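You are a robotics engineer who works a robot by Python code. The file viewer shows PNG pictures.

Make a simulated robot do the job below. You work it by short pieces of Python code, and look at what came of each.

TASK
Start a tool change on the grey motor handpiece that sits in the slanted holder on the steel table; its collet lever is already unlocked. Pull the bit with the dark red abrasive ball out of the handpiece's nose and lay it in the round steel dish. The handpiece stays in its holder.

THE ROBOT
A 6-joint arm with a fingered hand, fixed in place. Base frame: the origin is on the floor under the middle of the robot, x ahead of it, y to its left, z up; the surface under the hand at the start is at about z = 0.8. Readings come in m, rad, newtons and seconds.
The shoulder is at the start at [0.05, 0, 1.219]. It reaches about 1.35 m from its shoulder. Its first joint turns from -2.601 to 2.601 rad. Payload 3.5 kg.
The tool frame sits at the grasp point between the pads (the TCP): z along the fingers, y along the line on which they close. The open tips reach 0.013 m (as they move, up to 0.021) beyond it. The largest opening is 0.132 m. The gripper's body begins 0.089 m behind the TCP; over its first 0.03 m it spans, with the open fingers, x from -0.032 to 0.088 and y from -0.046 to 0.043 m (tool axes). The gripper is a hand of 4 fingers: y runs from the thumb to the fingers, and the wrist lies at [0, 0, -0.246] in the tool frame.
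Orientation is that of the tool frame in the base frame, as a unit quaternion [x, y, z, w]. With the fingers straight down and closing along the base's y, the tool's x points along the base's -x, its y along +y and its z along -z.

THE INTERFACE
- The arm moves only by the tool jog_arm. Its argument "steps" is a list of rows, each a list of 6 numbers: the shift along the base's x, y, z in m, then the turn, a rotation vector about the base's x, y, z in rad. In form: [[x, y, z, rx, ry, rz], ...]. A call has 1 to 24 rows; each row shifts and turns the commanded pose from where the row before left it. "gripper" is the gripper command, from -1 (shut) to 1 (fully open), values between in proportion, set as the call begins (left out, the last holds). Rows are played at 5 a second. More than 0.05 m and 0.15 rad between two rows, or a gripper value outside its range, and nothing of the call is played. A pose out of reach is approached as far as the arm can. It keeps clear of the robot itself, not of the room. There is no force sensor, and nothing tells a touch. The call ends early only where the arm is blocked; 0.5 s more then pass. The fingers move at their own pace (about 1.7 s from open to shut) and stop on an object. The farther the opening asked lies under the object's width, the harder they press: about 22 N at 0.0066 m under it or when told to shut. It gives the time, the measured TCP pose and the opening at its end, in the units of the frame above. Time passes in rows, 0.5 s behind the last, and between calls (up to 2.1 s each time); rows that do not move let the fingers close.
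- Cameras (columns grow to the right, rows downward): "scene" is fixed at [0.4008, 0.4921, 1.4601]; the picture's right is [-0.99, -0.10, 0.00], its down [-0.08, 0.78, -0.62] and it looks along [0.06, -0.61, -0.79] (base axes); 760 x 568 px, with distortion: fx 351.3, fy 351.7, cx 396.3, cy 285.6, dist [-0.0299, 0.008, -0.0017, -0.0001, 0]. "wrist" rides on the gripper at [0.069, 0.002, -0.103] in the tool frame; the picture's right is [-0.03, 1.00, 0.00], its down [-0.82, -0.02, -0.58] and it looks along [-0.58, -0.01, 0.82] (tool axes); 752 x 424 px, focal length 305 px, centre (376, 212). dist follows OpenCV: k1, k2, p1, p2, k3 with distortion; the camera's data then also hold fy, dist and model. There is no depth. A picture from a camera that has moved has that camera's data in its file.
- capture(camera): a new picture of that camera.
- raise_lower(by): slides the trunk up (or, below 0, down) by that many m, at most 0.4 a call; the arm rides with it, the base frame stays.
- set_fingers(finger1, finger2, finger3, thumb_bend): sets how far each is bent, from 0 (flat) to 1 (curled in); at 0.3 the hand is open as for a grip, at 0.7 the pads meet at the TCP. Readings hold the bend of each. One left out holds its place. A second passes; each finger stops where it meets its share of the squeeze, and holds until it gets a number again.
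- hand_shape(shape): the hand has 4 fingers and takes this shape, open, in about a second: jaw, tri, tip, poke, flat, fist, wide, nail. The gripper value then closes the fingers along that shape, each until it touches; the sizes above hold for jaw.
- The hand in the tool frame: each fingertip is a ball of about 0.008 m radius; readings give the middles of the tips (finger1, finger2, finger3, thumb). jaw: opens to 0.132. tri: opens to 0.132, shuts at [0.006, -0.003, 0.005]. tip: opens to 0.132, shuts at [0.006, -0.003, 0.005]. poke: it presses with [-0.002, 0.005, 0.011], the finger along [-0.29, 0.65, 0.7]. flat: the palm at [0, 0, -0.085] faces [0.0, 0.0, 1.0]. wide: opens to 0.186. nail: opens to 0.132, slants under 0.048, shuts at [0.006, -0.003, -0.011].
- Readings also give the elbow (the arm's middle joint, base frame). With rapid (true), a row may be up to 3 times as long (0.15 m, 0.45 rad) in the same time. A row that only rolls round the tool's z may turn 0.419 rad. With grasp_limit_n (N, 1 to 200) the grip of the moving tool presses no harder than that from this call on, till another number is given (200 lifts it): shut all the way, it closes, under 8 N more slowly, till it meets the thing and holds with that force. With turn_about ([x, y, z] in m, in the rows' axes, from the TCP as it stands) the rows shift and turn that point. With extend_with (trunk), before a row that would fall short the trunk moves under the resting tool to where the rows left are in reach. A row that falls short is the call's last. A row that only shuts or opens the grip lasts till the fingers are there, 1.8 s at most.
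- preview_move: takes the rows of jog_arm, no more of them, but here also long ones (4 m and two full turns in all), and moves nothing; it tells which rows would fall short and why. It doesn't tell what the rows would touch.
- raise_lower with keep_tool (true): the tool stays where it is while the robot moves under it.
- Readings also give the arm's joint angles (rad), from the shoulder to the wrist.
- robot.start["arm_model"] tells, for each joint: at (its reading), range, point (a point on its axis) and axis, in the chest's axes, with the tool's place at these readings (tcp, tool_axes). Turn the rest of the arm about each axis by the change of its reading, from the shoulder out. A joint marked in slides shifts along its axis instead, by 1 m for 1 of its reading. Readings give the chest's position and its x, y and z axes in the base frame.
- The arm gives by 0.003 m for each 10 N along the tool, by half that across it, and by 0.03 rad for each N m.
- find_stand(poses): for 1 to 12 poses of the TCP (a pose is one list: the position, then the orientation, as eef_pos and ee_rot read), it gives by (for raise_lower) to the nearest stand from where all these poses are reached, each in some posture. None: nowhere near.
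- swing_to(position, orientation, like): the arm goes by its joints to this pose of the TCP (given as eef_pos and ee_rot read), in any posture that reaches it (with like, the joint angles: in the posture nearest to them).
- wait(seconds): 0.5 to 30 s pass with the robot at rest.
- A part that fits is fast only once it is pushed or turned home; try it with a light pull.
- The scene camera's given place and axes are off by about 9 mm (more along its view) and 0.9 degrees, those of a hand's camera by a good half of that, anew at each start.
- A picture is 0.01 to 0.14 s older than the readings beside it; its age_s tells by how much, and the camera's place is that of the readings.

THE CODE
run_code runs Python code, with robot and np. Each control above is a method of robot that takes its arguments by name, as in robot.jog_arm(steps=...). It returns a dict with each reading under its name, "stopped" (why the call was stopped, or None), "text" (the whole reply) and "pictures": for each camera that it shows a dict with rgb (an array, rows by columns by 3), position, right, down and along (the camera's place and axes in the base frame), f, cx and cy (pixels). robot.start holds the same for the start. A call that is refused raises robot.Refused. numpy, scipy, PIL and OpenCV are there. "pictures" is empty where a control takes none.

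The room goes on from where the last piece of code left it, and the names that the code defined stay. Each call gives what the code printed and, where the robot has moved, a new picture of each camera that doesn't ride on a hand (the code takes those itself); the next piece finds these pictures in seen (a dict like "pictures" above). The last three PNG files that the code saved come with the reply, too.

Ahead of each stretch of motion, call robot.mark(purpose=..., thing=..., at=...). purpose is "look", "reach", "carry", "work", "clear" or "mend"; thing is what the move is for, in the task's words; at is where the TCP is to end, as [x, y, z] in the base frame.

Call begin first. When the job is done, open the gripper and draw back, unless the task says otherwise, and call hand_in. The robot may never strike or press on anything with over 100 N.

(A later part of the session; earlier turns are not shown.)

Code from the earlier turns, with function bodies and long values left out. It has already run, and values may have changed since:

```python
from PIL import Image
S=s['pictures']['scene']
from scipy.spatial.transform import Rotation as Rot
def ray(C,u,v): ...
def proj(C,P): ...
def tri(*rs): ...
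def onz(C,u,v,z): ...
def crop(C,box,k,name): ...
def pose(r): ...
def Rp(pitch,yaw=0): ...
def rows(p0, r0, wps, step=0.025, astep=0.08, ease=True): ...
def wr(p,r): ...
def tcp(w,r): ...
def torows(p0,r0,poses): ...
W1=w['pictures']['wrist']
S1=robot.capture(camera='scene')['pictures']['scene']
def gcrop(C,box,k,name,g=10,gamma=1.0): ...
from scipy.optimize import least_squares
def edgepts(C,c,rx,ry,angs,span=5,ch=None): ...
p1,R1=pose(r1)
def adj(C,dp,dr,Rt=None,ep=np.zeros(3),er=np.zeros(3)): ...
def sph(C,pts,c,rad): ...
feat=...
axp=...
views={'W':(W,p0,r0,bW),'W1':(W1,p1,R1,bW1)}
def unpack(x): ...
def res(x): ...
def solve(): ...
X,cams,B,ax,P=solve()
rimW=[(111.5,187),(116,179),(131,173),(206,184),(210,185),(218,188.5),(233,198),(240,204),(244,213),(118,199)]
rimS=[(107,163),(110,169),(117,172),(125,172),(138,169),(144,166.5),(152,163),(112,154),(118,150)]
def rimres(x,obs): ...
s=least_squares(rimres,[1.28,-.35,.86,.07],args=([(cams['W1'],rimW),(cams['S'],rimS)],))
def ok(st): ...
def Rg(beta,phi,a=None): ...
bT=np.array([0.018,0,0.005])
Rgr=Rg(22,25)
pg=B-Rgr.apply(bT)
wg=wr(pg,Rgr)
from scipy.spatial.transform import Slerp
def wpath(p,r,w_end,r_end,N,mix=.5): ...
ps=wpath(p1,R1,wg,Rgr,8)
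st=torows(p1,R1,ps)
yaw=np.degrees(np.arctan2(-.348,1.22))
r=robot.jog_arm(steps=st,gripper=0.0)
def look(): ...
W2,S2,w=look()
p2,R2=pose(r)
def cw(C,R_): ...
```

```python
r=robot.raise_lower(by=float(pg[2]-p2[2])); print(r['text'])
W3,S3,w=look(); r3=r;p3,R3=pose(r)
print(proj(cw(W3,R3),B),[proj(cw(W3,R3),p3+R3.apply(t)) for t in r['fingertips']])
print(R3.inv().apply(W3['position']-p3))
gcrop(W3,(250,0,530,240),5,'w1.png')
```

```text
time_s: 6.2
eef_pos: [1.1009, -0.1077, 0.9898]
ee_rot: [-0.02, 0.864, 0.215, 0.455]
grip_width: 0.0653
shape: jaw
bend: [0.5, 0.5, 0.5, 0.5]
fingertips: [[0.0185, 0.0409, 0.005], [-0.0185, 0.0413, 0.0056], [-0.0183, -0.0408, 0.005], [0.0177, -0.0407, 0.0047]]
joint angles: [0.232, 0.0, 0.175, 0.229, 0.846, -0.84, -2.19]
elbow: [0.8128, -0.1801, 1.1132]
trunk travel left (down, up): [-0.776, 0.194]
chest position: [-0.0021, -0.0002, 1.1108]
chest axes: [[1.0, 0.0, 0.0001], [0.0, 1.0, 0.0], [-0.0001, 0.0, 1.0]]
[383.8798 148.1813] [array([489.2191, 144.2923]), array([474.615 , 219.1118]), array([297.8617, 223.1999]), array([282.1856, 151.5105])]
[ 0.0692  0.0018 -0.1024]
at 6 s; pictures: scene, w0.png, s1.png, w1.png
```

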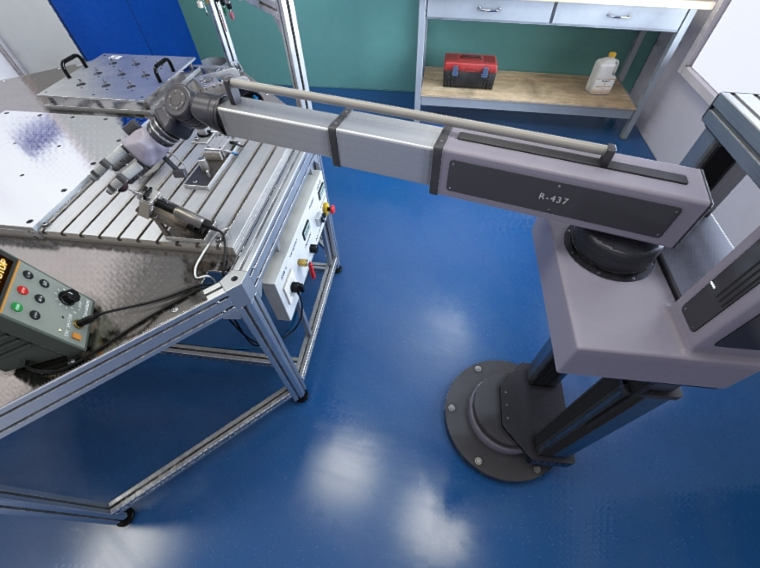

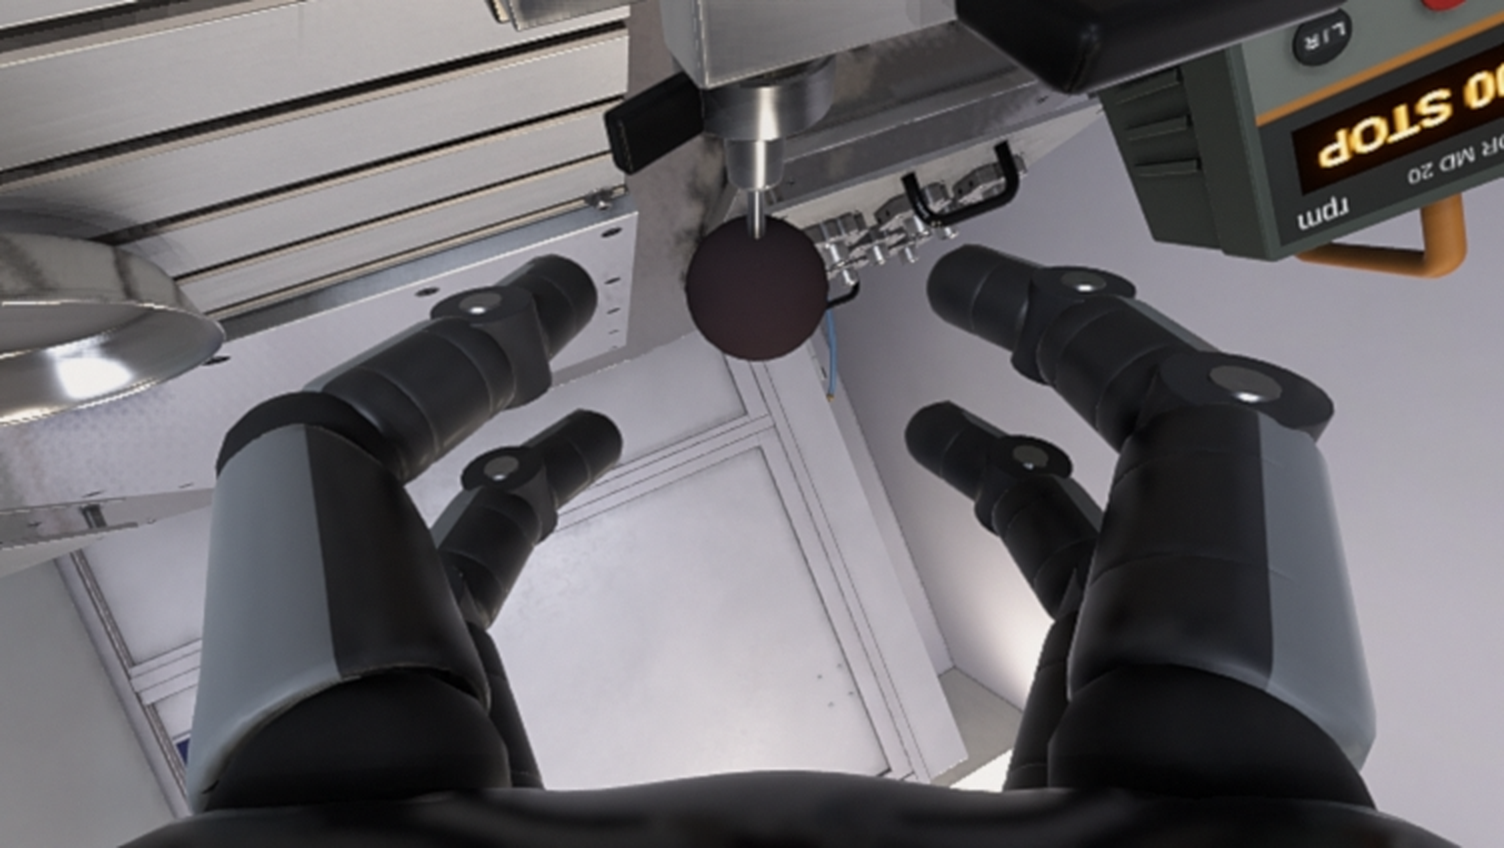

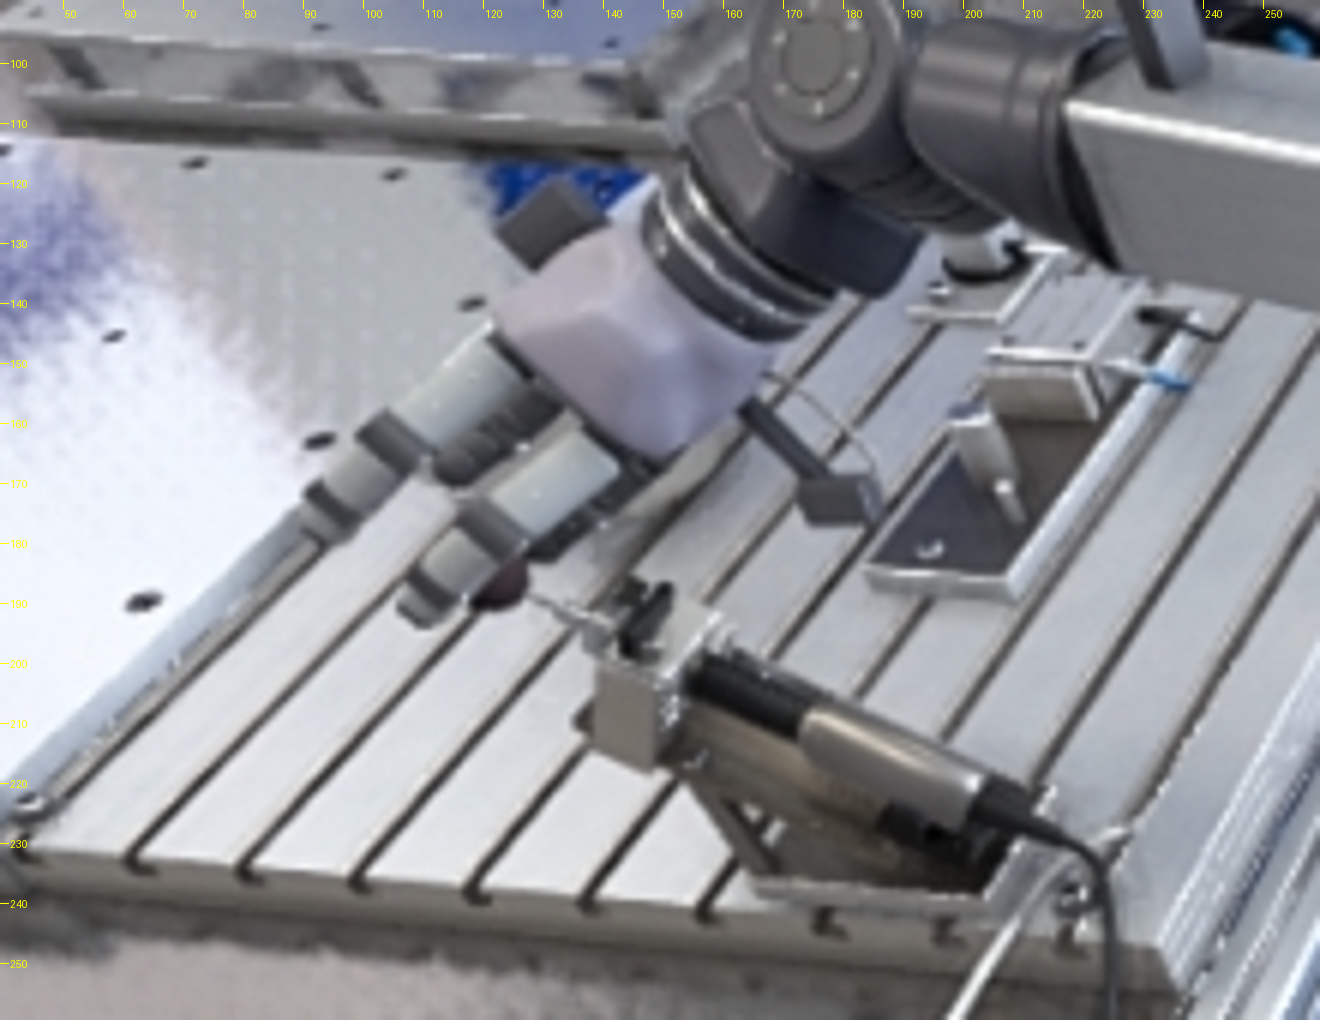

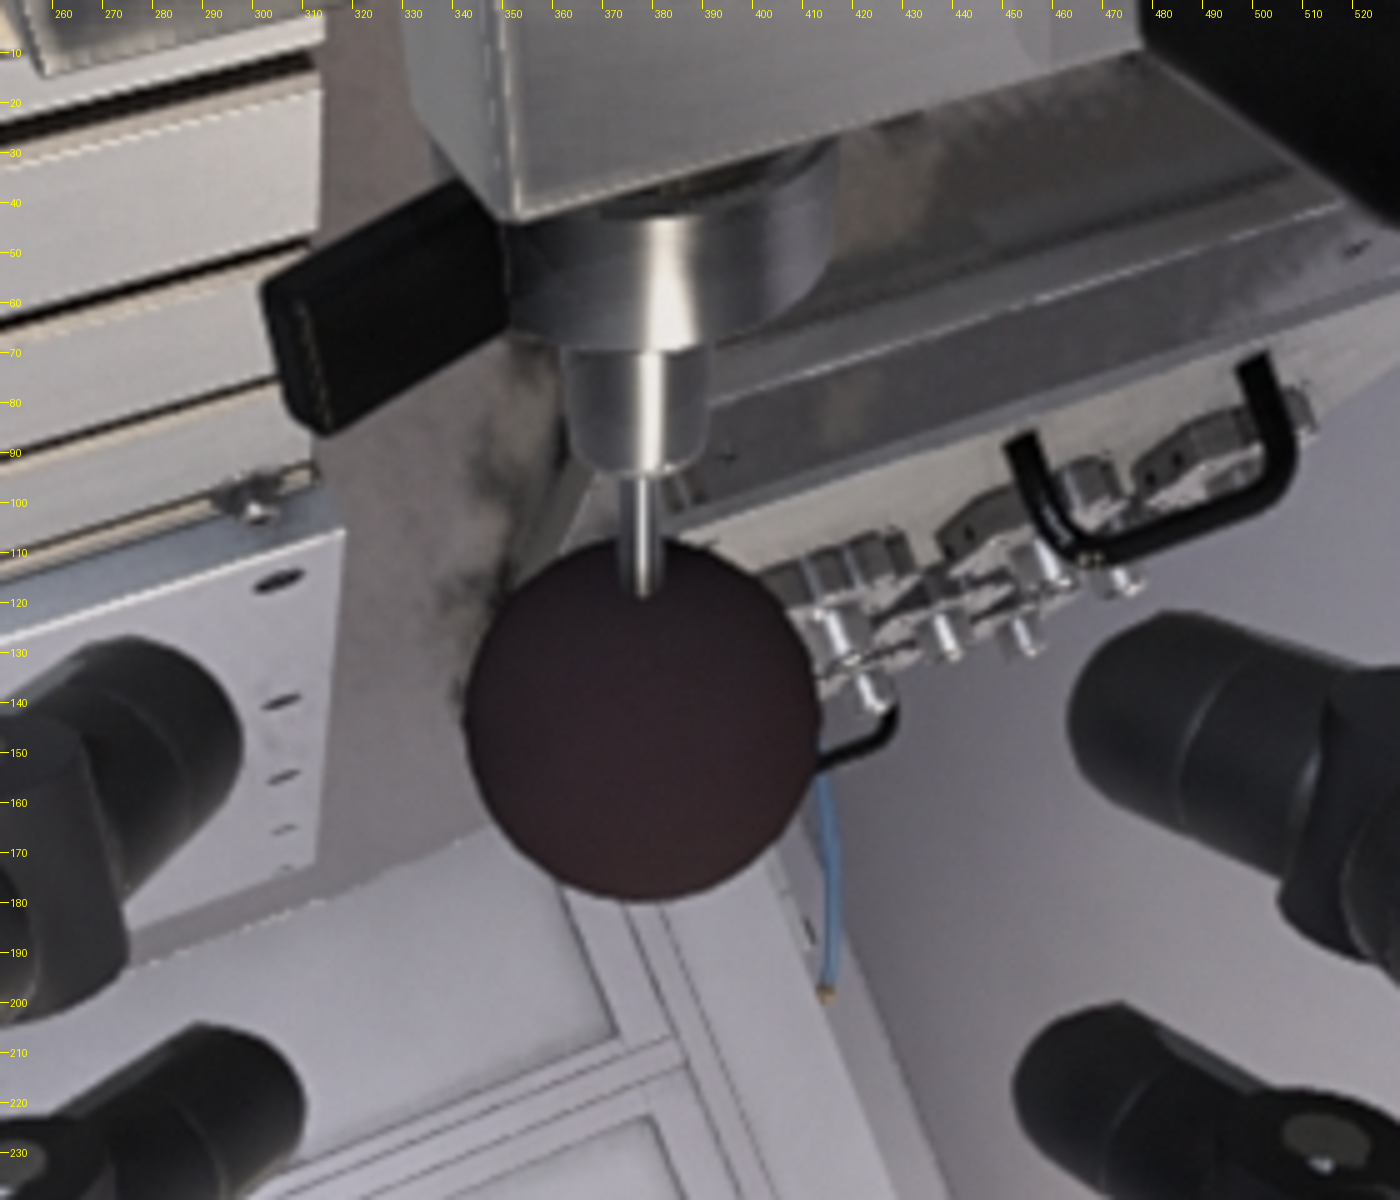

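```python
bW3=edgepts(W3,(378,143.5),35.5,36.3,list(range(20,170,8))+[-60,-50,-40,200,210,220,230,240],3)
views['W3']=(W3,p3,R3,bW3); views['W2']=(W2,p2,R2,np.zeros((0,2)))
feat['bFL']['W3']=(352.3,43.3,1);feat['pFL']['W3']=(258.7,14.7,1);feat['lF']['W3']=(314,86.5,1.5)
feat['nut']['W3']=(300,100,1.5);feat['nut']['W2']=(269.5,22.5,1.5)
feat['h1']={'W1':(387.6,229.3),'W2':(276.8,45.3),'W3':(305.3,115.5),'S':(29.3,221)}
feat['h2']={'W1':(313,230.6),'W2':(181,70.5),'W3':(213.3,145.5),'S':(63.3,189.7)}
feat['h3']={'W2':(70.7,100),'W3':(108,179,1),'S':(92.6,162.8)}
feat['h4']={'W1':(386.7,254.5),'W2':(283.8,86),'W3':(305.5,139.8)}
axp['nose']['W3']=(377.3,88.5,1.5)
axp['sh']={'W':(366.4,341,1.5),'W1':(371.3,173.3,1.5),'W3':(377.8,116.5,1.5)}
import inspect
def solve():
    x=[0]*12+[1.094,-.103,.973,.014,.58,0,.0085]+[0]*6*len(views)
    for k,ob in feat.items(): x+=list(tri(*[ray({'S':S,**{n:v[0] for n,v in views.items()}}[c],*uv[:2]) for c,uv in ob.items()])[0])
    x+=[-.027,-.04,-.12,-.18,-.22,-.014]
    s=least_squares(res,np.array(x,float),loss='soft_l1',x_scale=.001)
    sd=np.sqrt(np.diag(np.linalg.inv(s.jac.T@s.jac)));x=s.x
    print('cost',s.cost,len(s.fun),'max',np.abs(s.fun).max());print('wrist',x[:6],'scene',x[6:12]);print('ball',x[12:16],sd[12:16],'el,az',np.degrees(x[16:18]),np.degrees(sd[16:18]),'tip r',x[18])
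    cams,E,B,ax,P=unpack(x)
    for k in P: print(k,P[k],(P[k]-B)@ax)
    print(E)
    return x,cams,B,ax,P
X,cams,B,ax,P=solve()
print('ball in tool',R3.inv().apply(B-p3))
gcrop(S2,(100,135,170,190),18,'s1.png',g=5)
gcrop(W3,(0,90,130,230),8,'w1.png')
gcrop(W2,(0,0,100,120),8,'w2.png')
```

```text
cost 31.03039407402623 310 max 3.849568999310002
wrist [-0.0025 -0.004  -0.0049 -0.0004 -0.0005  0.0012] scene [-0.0022 -0.0023  0.0028  0.0073  0.0082  0.0038]
ball [ 1.0963 -0.1042  0.9709  0.0142] [0.0012 0.0006 0.0009 0.0001] el,az [32.5347 -0.2288] [0.7202 0.2726] tip r 0.008931473870892402
bRL [ 1.0208 -0.1191  0.9481] -0.07594272055305142
bFL [ 1.0383 -0.1193  0.9593] -0.05513123073323803
bRR [ 1.0205 -0.0729  0.9485] -0.07604997700607764
pRL [ 1.0312 -0.1333  0.9312] -0.07623106170916213
pFL [ 1.0488 -0.1335  0.9425] -0.05526531806127826
lF [ 1.0566 -0.1268  0.958 ] -0.04038622545351815
nut [ 1.3935 -0.0894  0.8339] 0.1767487049770346
h1 [ 1.4282 -0.0875  0.8442] 0.21159269545665066
h2 [ 1.4277 -0.2194  0.8442] 0.21162035267101295
h3 [ 1.4291 -0.3526  0.8432] 0.21272244977885368
h4 [ 1.5673 -0.0879  0.8421] 0.32769266909901096
nose [ 1.0747 -0.1041  0.9571] -0.02568572229697096
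col [ 1.0633 -0.1041  0.9498] -0.039199841795246756
j [ 0.9961 -0.1038  0.907 ] -0.1188847050259764
rear [ 0.941  -0.1036  0.8718] -0.18426862002503053
cone [ 0.9098 -0.1035  0.8519] -0.22124330155246738
sh [ 1.0843 -0.1042  0.9633] -0.01424216186335239
{'W': array([ 0.0005, -0.0009, -0.0001, -0.0003,  0.0002, -0.0008]), 'W1': array([-0.0003, -0.0001, -0.0001, -0.0003,  0.0009, -0.0001]), 'W3': array([-0.0005, -0.    ,  0.0004, -0.0001, -0.0008, -0.0006]), 'W2': array([ 0.0003,  0.0004,  0.0002,  0.0003, -0.0008,  0.0011])}
ball in tool [ 0.0182 -0.0025  0.0071]
at 6 s; pictures: s1.png, w1.png, w2.png
```

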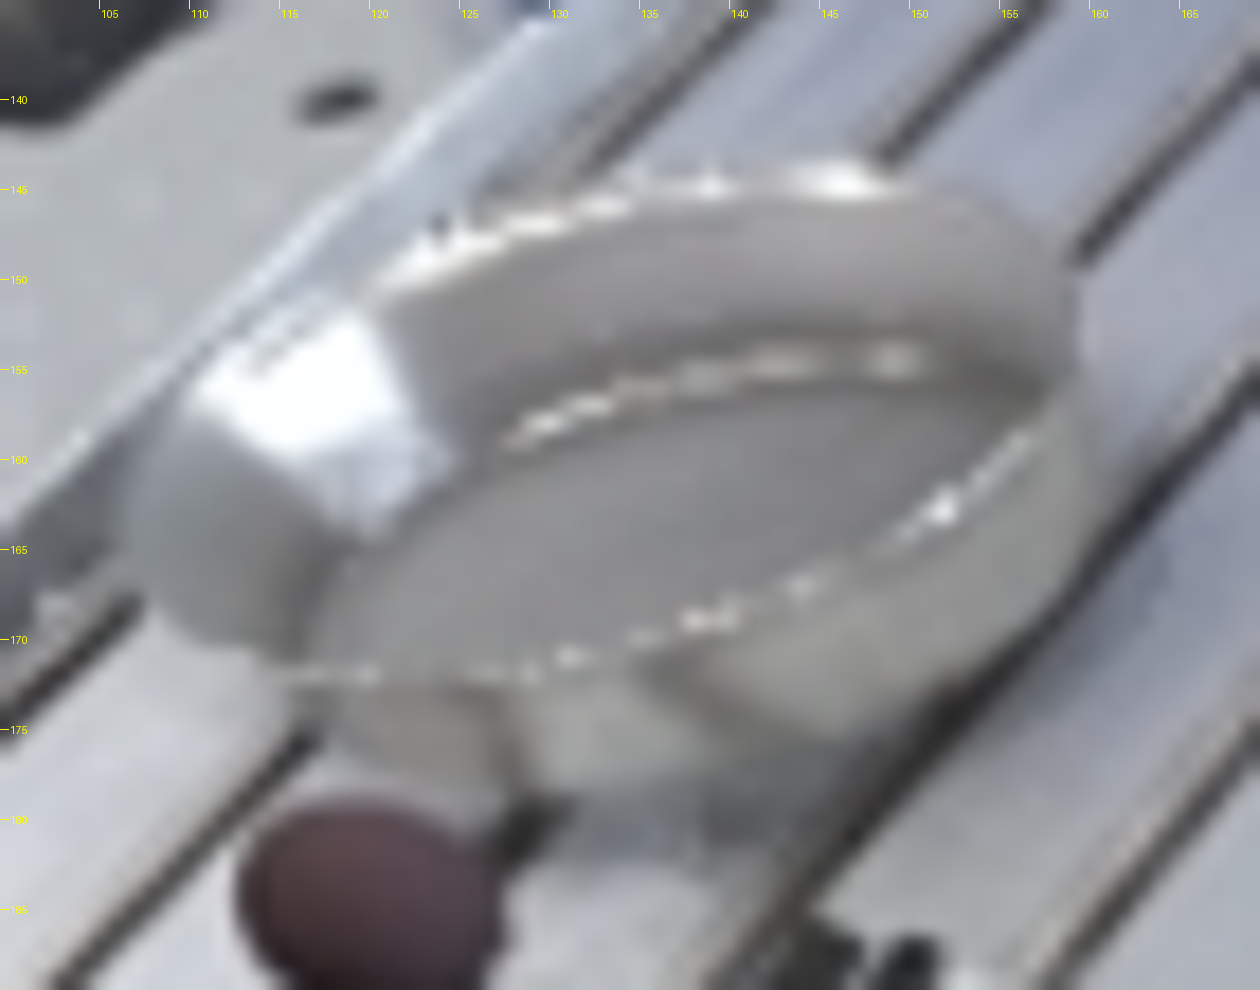

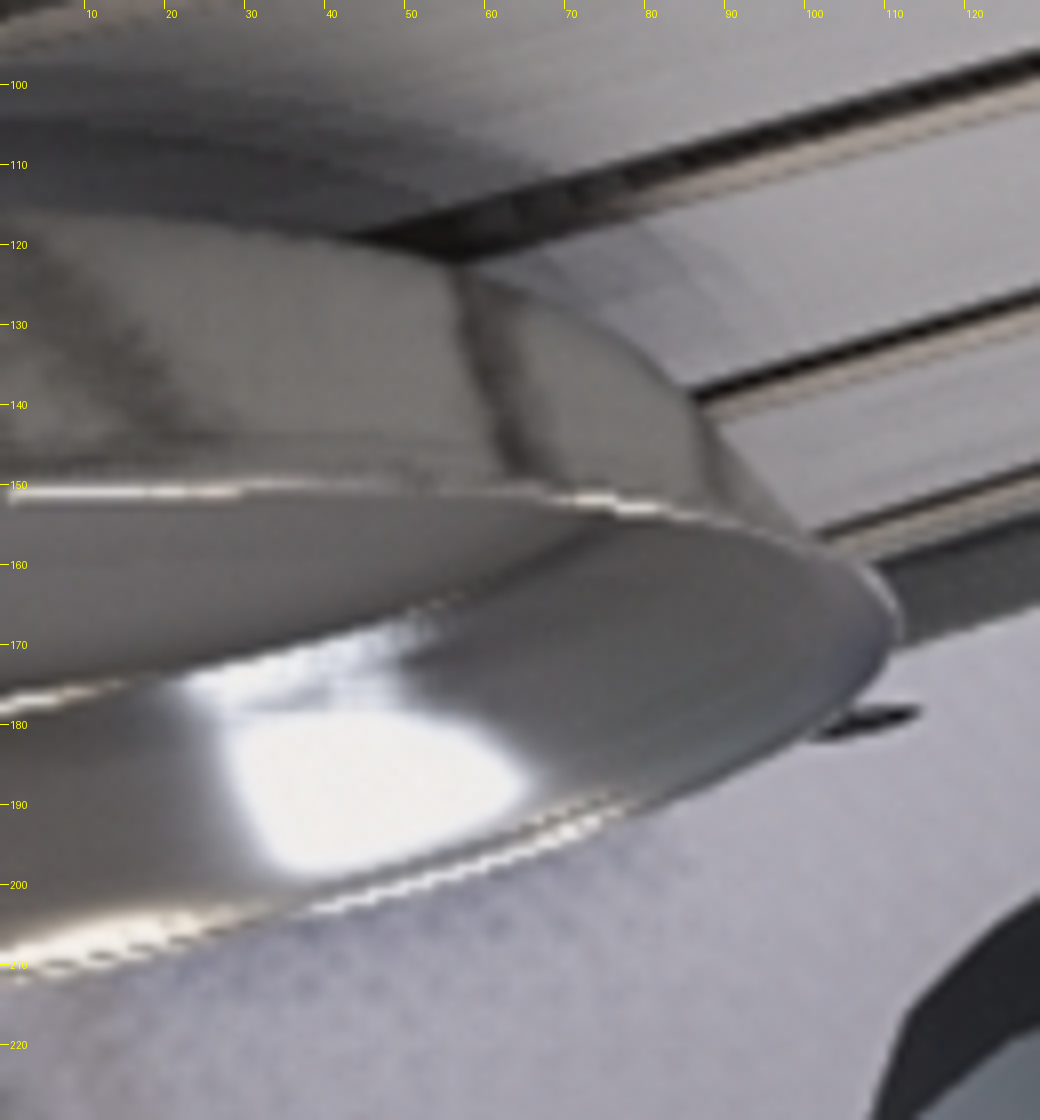

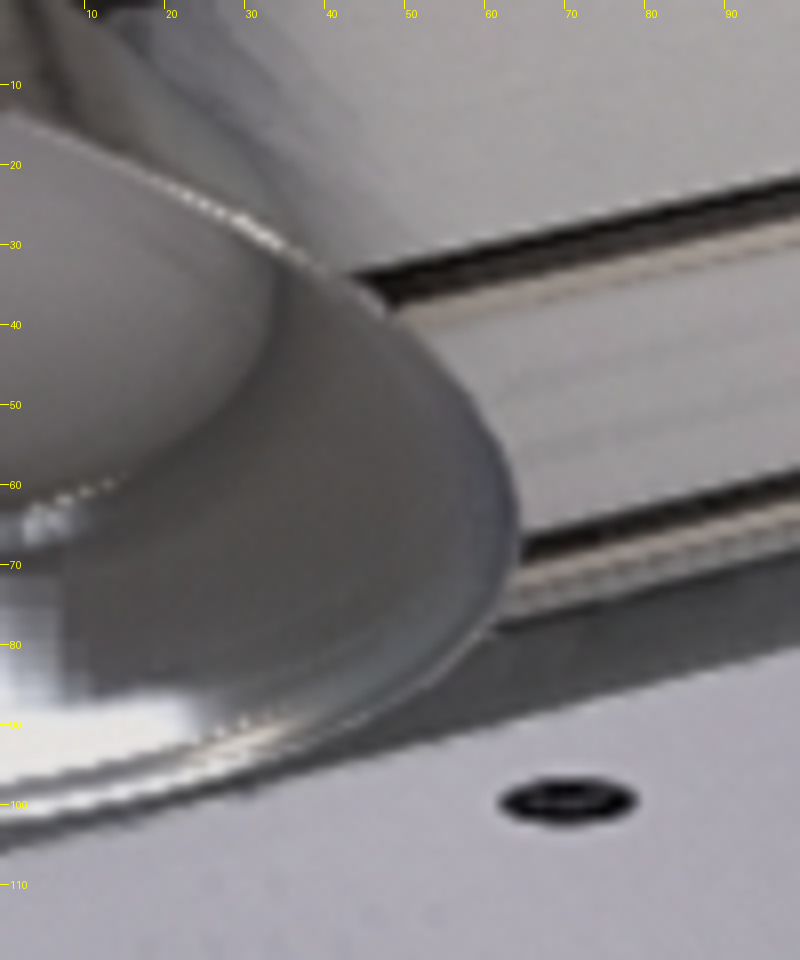

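```python
rimS=[(106,164),(109,169.5),(117,172),(127,172),(131,171),(139,169),(144,167),(152,163),(156,159),(159,152),(155,146.5),(146,144.5),(139,144.8),(129,147),(123,149),(112,154.5)]
rim3=[(5,151),(25,150.7),(50,150),(75,152),(90,155),(105,159),(111.5,167),(108,174),(95,183.5),(72,193),(45,201.5),(5,210)]
rim2=[(2,14),(20,22.5),(32,28.5),(47,38),(58,50),(64,65),(61,77),(50,86.5),(25,96.5),(5,101)]
s=least_squares(rimres,[1.28,-.35,.86,.07],args=([(cams['W1'],rimW),(cams['S'],rimS),(cams['W2'],rim2),(cams['W3'],rim3)],),loss='soft_l1');print('rim',s.x,np.round(s.fun,1));rim=s.x
flS=[(117,168),(121,164),(130,159),(138,156.3),(149,155.5),(155,157)]
fl3=[(3,177),(25,172),(55,164),(72,157.5)];fl2=[(34,36),(30,47),(20,56),(7,61.5)]
s=least_squares(rimres,[1.28,-.35,.83,.06],args=([(cams['S'],flS),(cams['W2'],fl2),(cams['W3'],fl3)],));print('floor',s.x,np.round(s.fun,1))
f=lambda y:rimres([rim[0],rim[1],y[0],y[1]],[(cams['S'],flS),(cams['W2'],fl2),(cams['W3'],fl3)]);s=least_squares(f,[.83,.06]);print('floor',s.x,np.round(s.fun,1))
f=lambda y:rimres([rim[0],rim[1],y[0],y[1]],[(cams['S'],[(124,179),(135,178.5),(146,175.5),(155,170.5),(160,164)]),(cams['W3'],[(5,116),(30,118),(55,122),(75,131)])]);s=least_squares(f,[.83,.06]);print('foot',s.x,np.round(s.fun,1))
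for z in(0.825,0.83,0.835):
    print(z,[onz(cams['S'],*uv,z)[:2] for uv in[(62,232.5),(81,234),(100,235.5),(118,237.5)]],[onz(cams['W1'],*uv,z)[:2] for uv in[(398,195),(399,175),(401,151),(404,117)]],[onz(cams['W3'],*uv,z)[:2] for uv in[(311,71.5),(312,51),(313,14)]])
# camera in the tool frame
def toolcam(C,p,R_):
    D=dict(C);D['position']=R_.inv().apply(C['position']-p)
    for k in('right','down','along'):D[k]=R_.inv().apply(C[k])
    return D
CT=toolcam(cams['W3'],p3,R3);print(CT['position'])
def onx(u,v,x):
    o,d=ray(CT,u,v);return o+d*(x-o[0])/d[0]
o,d=ray(CT,515,227.3);print('DIP',tri(ray(CT,542,140),(o+[.036,0,0],d)))
for x in(.028,.03):print('PIP',onx(623,191,x),'open DIP',onx(600,142,x),'open PIP',onx(632,193,x))
```

```text
rim [ 1.2806 -0.3565  0.8698  0.0735] [ 2.1  1.4  1.3 -1.7 -0.5 -0.5 -1.4 -0.5 -0.6  2.7 -0.3  0.2 -0.   0.7
 -1.2 -0.4 -0.5  1.9  0.1 -0.4 -0.1 -0.8 -1.5 -2.9 -2.4  1.1  1.   0.4
  0.6  1.   0.2  0.3  1.1  1.   0.8  1.  -0.5 -1.3  0.2 -0.1 -0.7  0.8
  0.5 -0.2 -0.2 -1.   0.1 -1.1]
floor [ 1.2793 -0.3522  0.8427  0.0598] [ 1.  -0.2 -1.3  0.   0.   0.2 -0.5 -0.6  0.2  0.6  1.6 -1.2 -0.7  0.9]
floor [0.8411 0.061 ] [ 1.6 -0.4 -2.7 -2.2 -3.1 -3.1  1.5  1.   1.1  0.8  1.9 -0.3  1.1  3. ]
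foot [0.8396 0.0632] [ 1.7 -0.3 -0.1  0.1 -0.8 -0.5 -0.1  0.7 -0.7]
0.825 [array([ 1.3389, -0.0741]), array([ 1.2847, -0.0747]), array([ 1.2309, -0.0753]), array([ 1.1791, -0.0738])] [array([ 1.3433, -0.0716]), array([ 1.2888, -0.0724]), array([ 1.2365, -0.0723]), array([ 1.1794, -0.072 ])] [array([ 1.3421, -0.0717]), array([ 1.2982, -0.0709]), array([ 1.2404, -0.0705])]
0.83 [array([ 1.3316, -0.0697]), array([ 1.2777, -0.0703]), array([ 1.2244, -0.0708]), array([ 1.173 , -0.0694])] [array([ 1.3348, -0.0721]), array([ 1.2814, -0.073 ]), array([ 1.2302, -0.0729]), array([ 1.1743, -0.0726])] [array([ 1.3311, -0.0738]), array([ 1.2885, -0.073 ]), array([ 1.2324, -0.0726])]
0.835 [array([ 1.3242, -0.0653]), array([ 1.2708, -0.0659]), array([ 1.2179, -0.0664]), array([ 1.1669, -0.0649])] [array([ 1.3264, -0.0727]), array([ 1.2741, -0.0736]), array([ 1.224 , -0.0734]), array([ 1.1693, -0.0731])] [array([ 1.32  , -0.0759]), array([ 1.2788, -0.0751]), array([ 1.2244, -0.0748])]
[ 0.0666 -0.0019 -0.1079]
DIP (array([ 0.0272,  0.0506, -0.0138]), [0.00010117601601039052, 0.00010117601601039727])
PIP [ 0.028   0.0546 -0.047 ] open DIP [ 0.028   0.0662 -0.0185] open PIP [ 0.028   0.0561 -0.048 ]
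PIP [ 0.03    0.0517 -0.0502] open DIP [ 0.03    0.0626 -0.0232] open PIP [ 0.03    0.0531 -0.0511]
at 6 s; pictures: none, as the robot has not moved
```

```python
from scipy.optimize import brentq
el,az=np.radians([32.8,-0.2]);ax=np.array([np.cos(el)*np.cos(az),np.cos(el)*np.sin(az),np.sin(el)])
def twistpose(p,r,b_tool,Bnew,zw):
    # pose with tool point b_tool at Bnew, turned about the bit's axis so that the wrist stays at height zw
    def mk(f):
        r_=Rot.from_rotvec(ax*f)*r;return Bnew-r_.apply(b_tool),r_
    f=brentq(lambda f:wr(*mk(f))[2]-zw,-0.3,0.7)
    return mk(f),f
ball=p3+R3.apply([0.018,-0.0013,0.0071]);bT=np.array([0.018,0,0.0042])
(pq,Rq),f=twistpose(p3,R3,bT,ball,wr(p3,R3)[2]);print(np.degrees(f),pq-p3)
d=torows(p3,R3,[(pq,Rq)])[0];st=[[x/2 for x in d]]*2
print(ok(st))
robot.mark(purpose='reach',thing='bit with the dark red abrasive ball',at=[float(x) for x in pq])
r=robot.jog_arm(steps=st,gripper=-0.35);print(r['eef_pos'],r['grip_width'])
r=robot.jog_arm(steps=[[0]*6],gripper=-1);print(r['text'])
W4,S4,w=look(); r4=r;p4,R4=pose(r)
gcrop(W4,(250,0,530,240),5,'w1.png')
```

```text
-1.3053285829090673 [ 0.0025  0.0002 -0.0018]
every row is in reach
[1.103, -0.1075, 0.9879] 0.0432
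time_s: 8.7
eef_pos: [1.1029, -0.1075, 0.9879]
ee_rot: [-0.017, 0.866, 0.204, 0.456]
grip_width: 0.0221
shape: jaw
bend: [0.61, 0.66, 0.66, 0.62]
fingertips: [[0.0183, 0.0226, 0.0045], [-0.0181, 0.0152, 0.0055], [-0.018, -0.0151, 0.0066], [0.0179, -0.0224, 0.0066]]
joint angles: [0.227, 0.0, 0.175, 0.229, 0.819, -0.824, -2.175]
elbow: [0.8148, -0.1773, 1.1122]
joints allow a turn about the tool's z of: [5.061, -0.698]
trunk travel left (down, up): [-0.776, 0.194]
chest position: [-0.002, -0.0002, 1.1108]
chest axes: [[1.0, 0.0, 0.0], [0.0, 1.0, 0.0], [0.0, 0.0, 1.0]]
at 9 s; pictures: scene, w0.png, s1.png, w1.png
```

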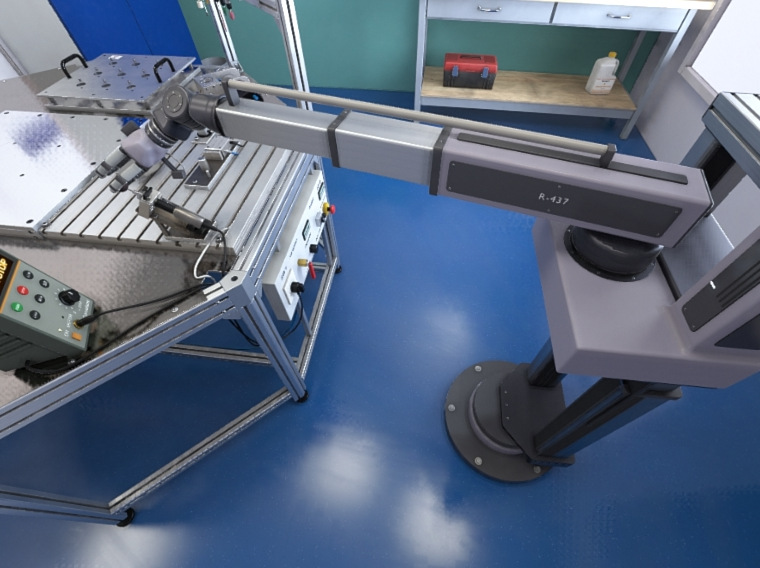

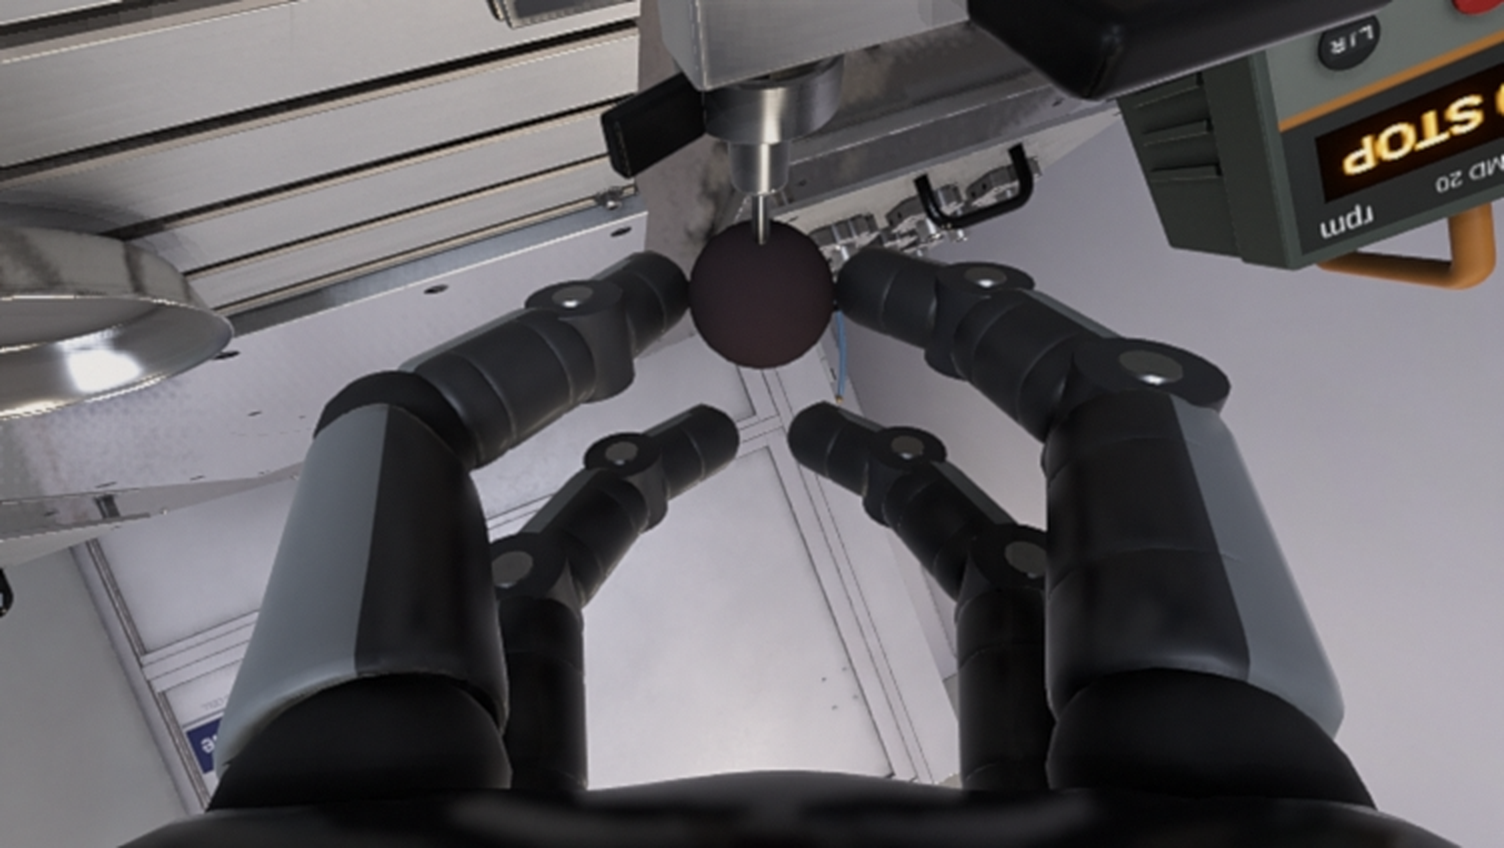

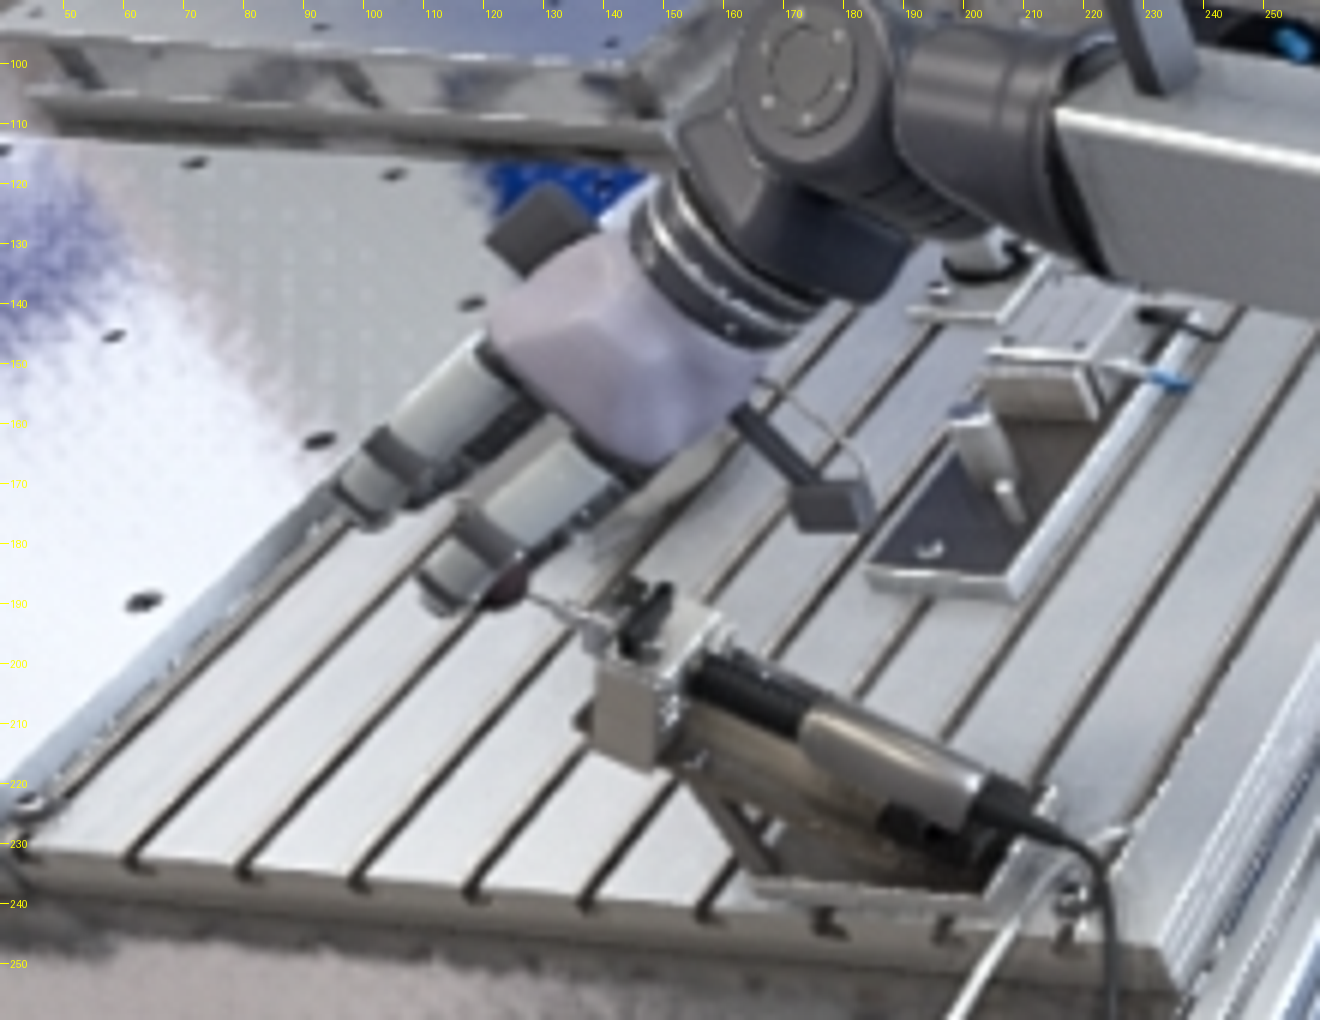

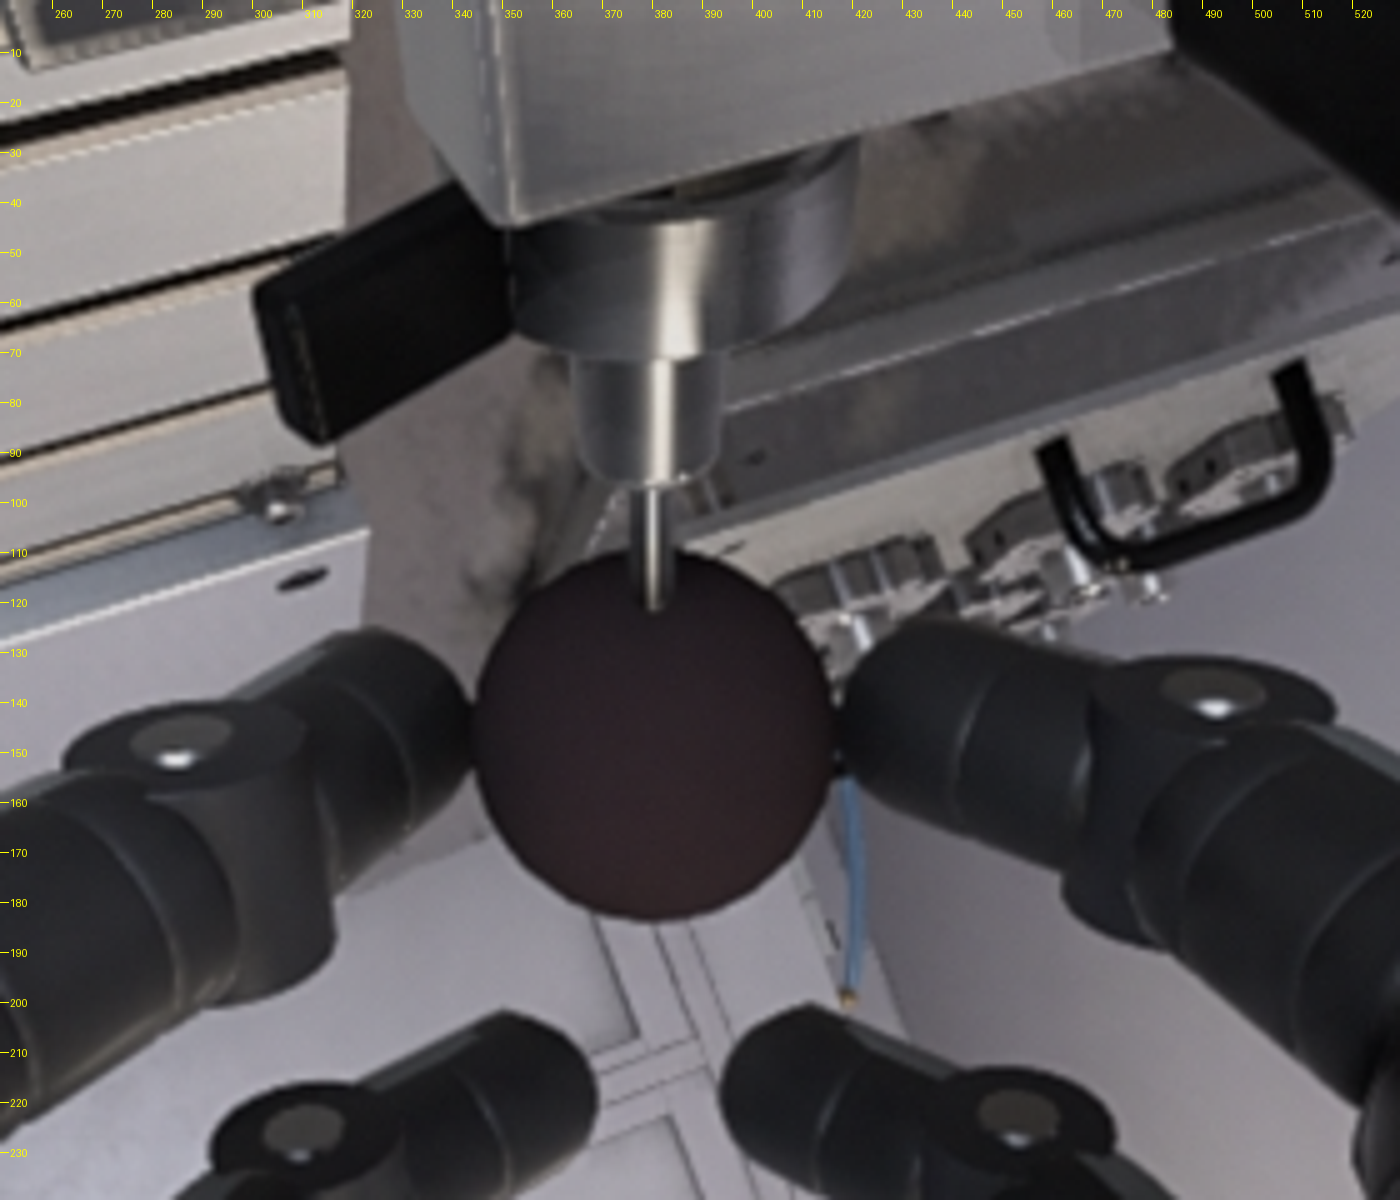

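```python
bT=np.array([0.018,0,0.005]);ball0=p4+R4.apply(bT);zw=wr(p4,R4)[2]
N=12;ps=[]
for i in range(1,N+1):
    t=i/N;e=0.3*t+0.7*(3*t*t-2*t**3)
    q,f=twistpose(p4,R4,bT,ball0+ax*0.04*e,zw);ps.append(q)
print(np.degrees(f));st=torows(p4,R4,ps);print(np.round(st,4));t_=ok(st);print(t_)
assert t_.startswith('every')
robot.mark(purpose='work',thing='bit with the dark red abrasive ball',at=[float(x) for x in ps[-1][0]])
r=robot.jog_arm(steps=st);print(r['text']);print(ps[-1][0],ps[-1][1].as_quat())
W5,S5,w=look(); r5=r;p5,R5=pose(r)
gcrop(W5,(250,0,530,240),5,'w1.png')
```

```text
12.407086320411183
[[ 0.0013 -0.0001  0.0008  0.0086 -0.      0.0056]
 [ 0.0022 -0.0002  0.0013  0.0136 -0.      0.0088]
 [ 0.0028 -0.0002  0.0017  0.0172 -0.0001  0.0111]
 [ 0.0033 -0.0002  0.002   0.0193 -0.0001  0.0125]
 [ 0.0037 -0.0003  0.0022  0.0203 -0.0001  0.0131]
 [ 0.0038 -0.0003  0.0023  0.0204 -0.0001  0.0131]
 [ 0.0038 -0.0002  0.0023  0.0196 -0.0001  0.0126]
 [ 0.0037 -0.0002  0.0022  0.018  -0.0001  0.0116]
 [ 0.0033 -0.0002  0.002   0.0159 -0.0001  0.0102]
 [ 0.0028 -0.0002  0.0017  0.0132 -0.      0.0085]
 [ 0.0022 -0.0001  0.0013  0.0099 -0.      0.0064]
 [ 0.0013 -0.0001  0.0008  0.006  -0.      0.0039]]
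every row is in reach
time_s: 12.0
eef_pos: [1.1373, -0.1106, 1.0073]
ee_rot: [-0.029, 0.842, 0.308, 0.442]
grip_width: 0.0002
shape: jaw
bend: [0.72, 0.71, 0.71, 0.71]
fingertips: [[0.0182, 0.0058, 0.0042], [-0.0181, 0.0047, 0.005], [-0.018, -0.0053, 0.005], [0.0174, -0.0052, 0.0041]]
joint angles: [0.262, 0.0, 0.202, 0.257, 1.037, -0.974, -2.246]
elbow: [0.8614, -0.2181, 1.1126]
joints allow a turn about the tool's z of: [5.236, -0.698]
trunk travel left (down, up): [-0.776, 0.194]
chest position: [-0.002, -0.0003, 1.1108]
chest axes: [[1.0, 0.0, 0.0], [0.0, 1.0, 0.0001], [0.0, -0.0001, 1.0]]
[ 1.1372 -0.1098  1.0085] [-0.0262  0.8413  0.3082  0.4433]
at 12 s; pictures: scene, w0.png, s1.png, w1.png
```

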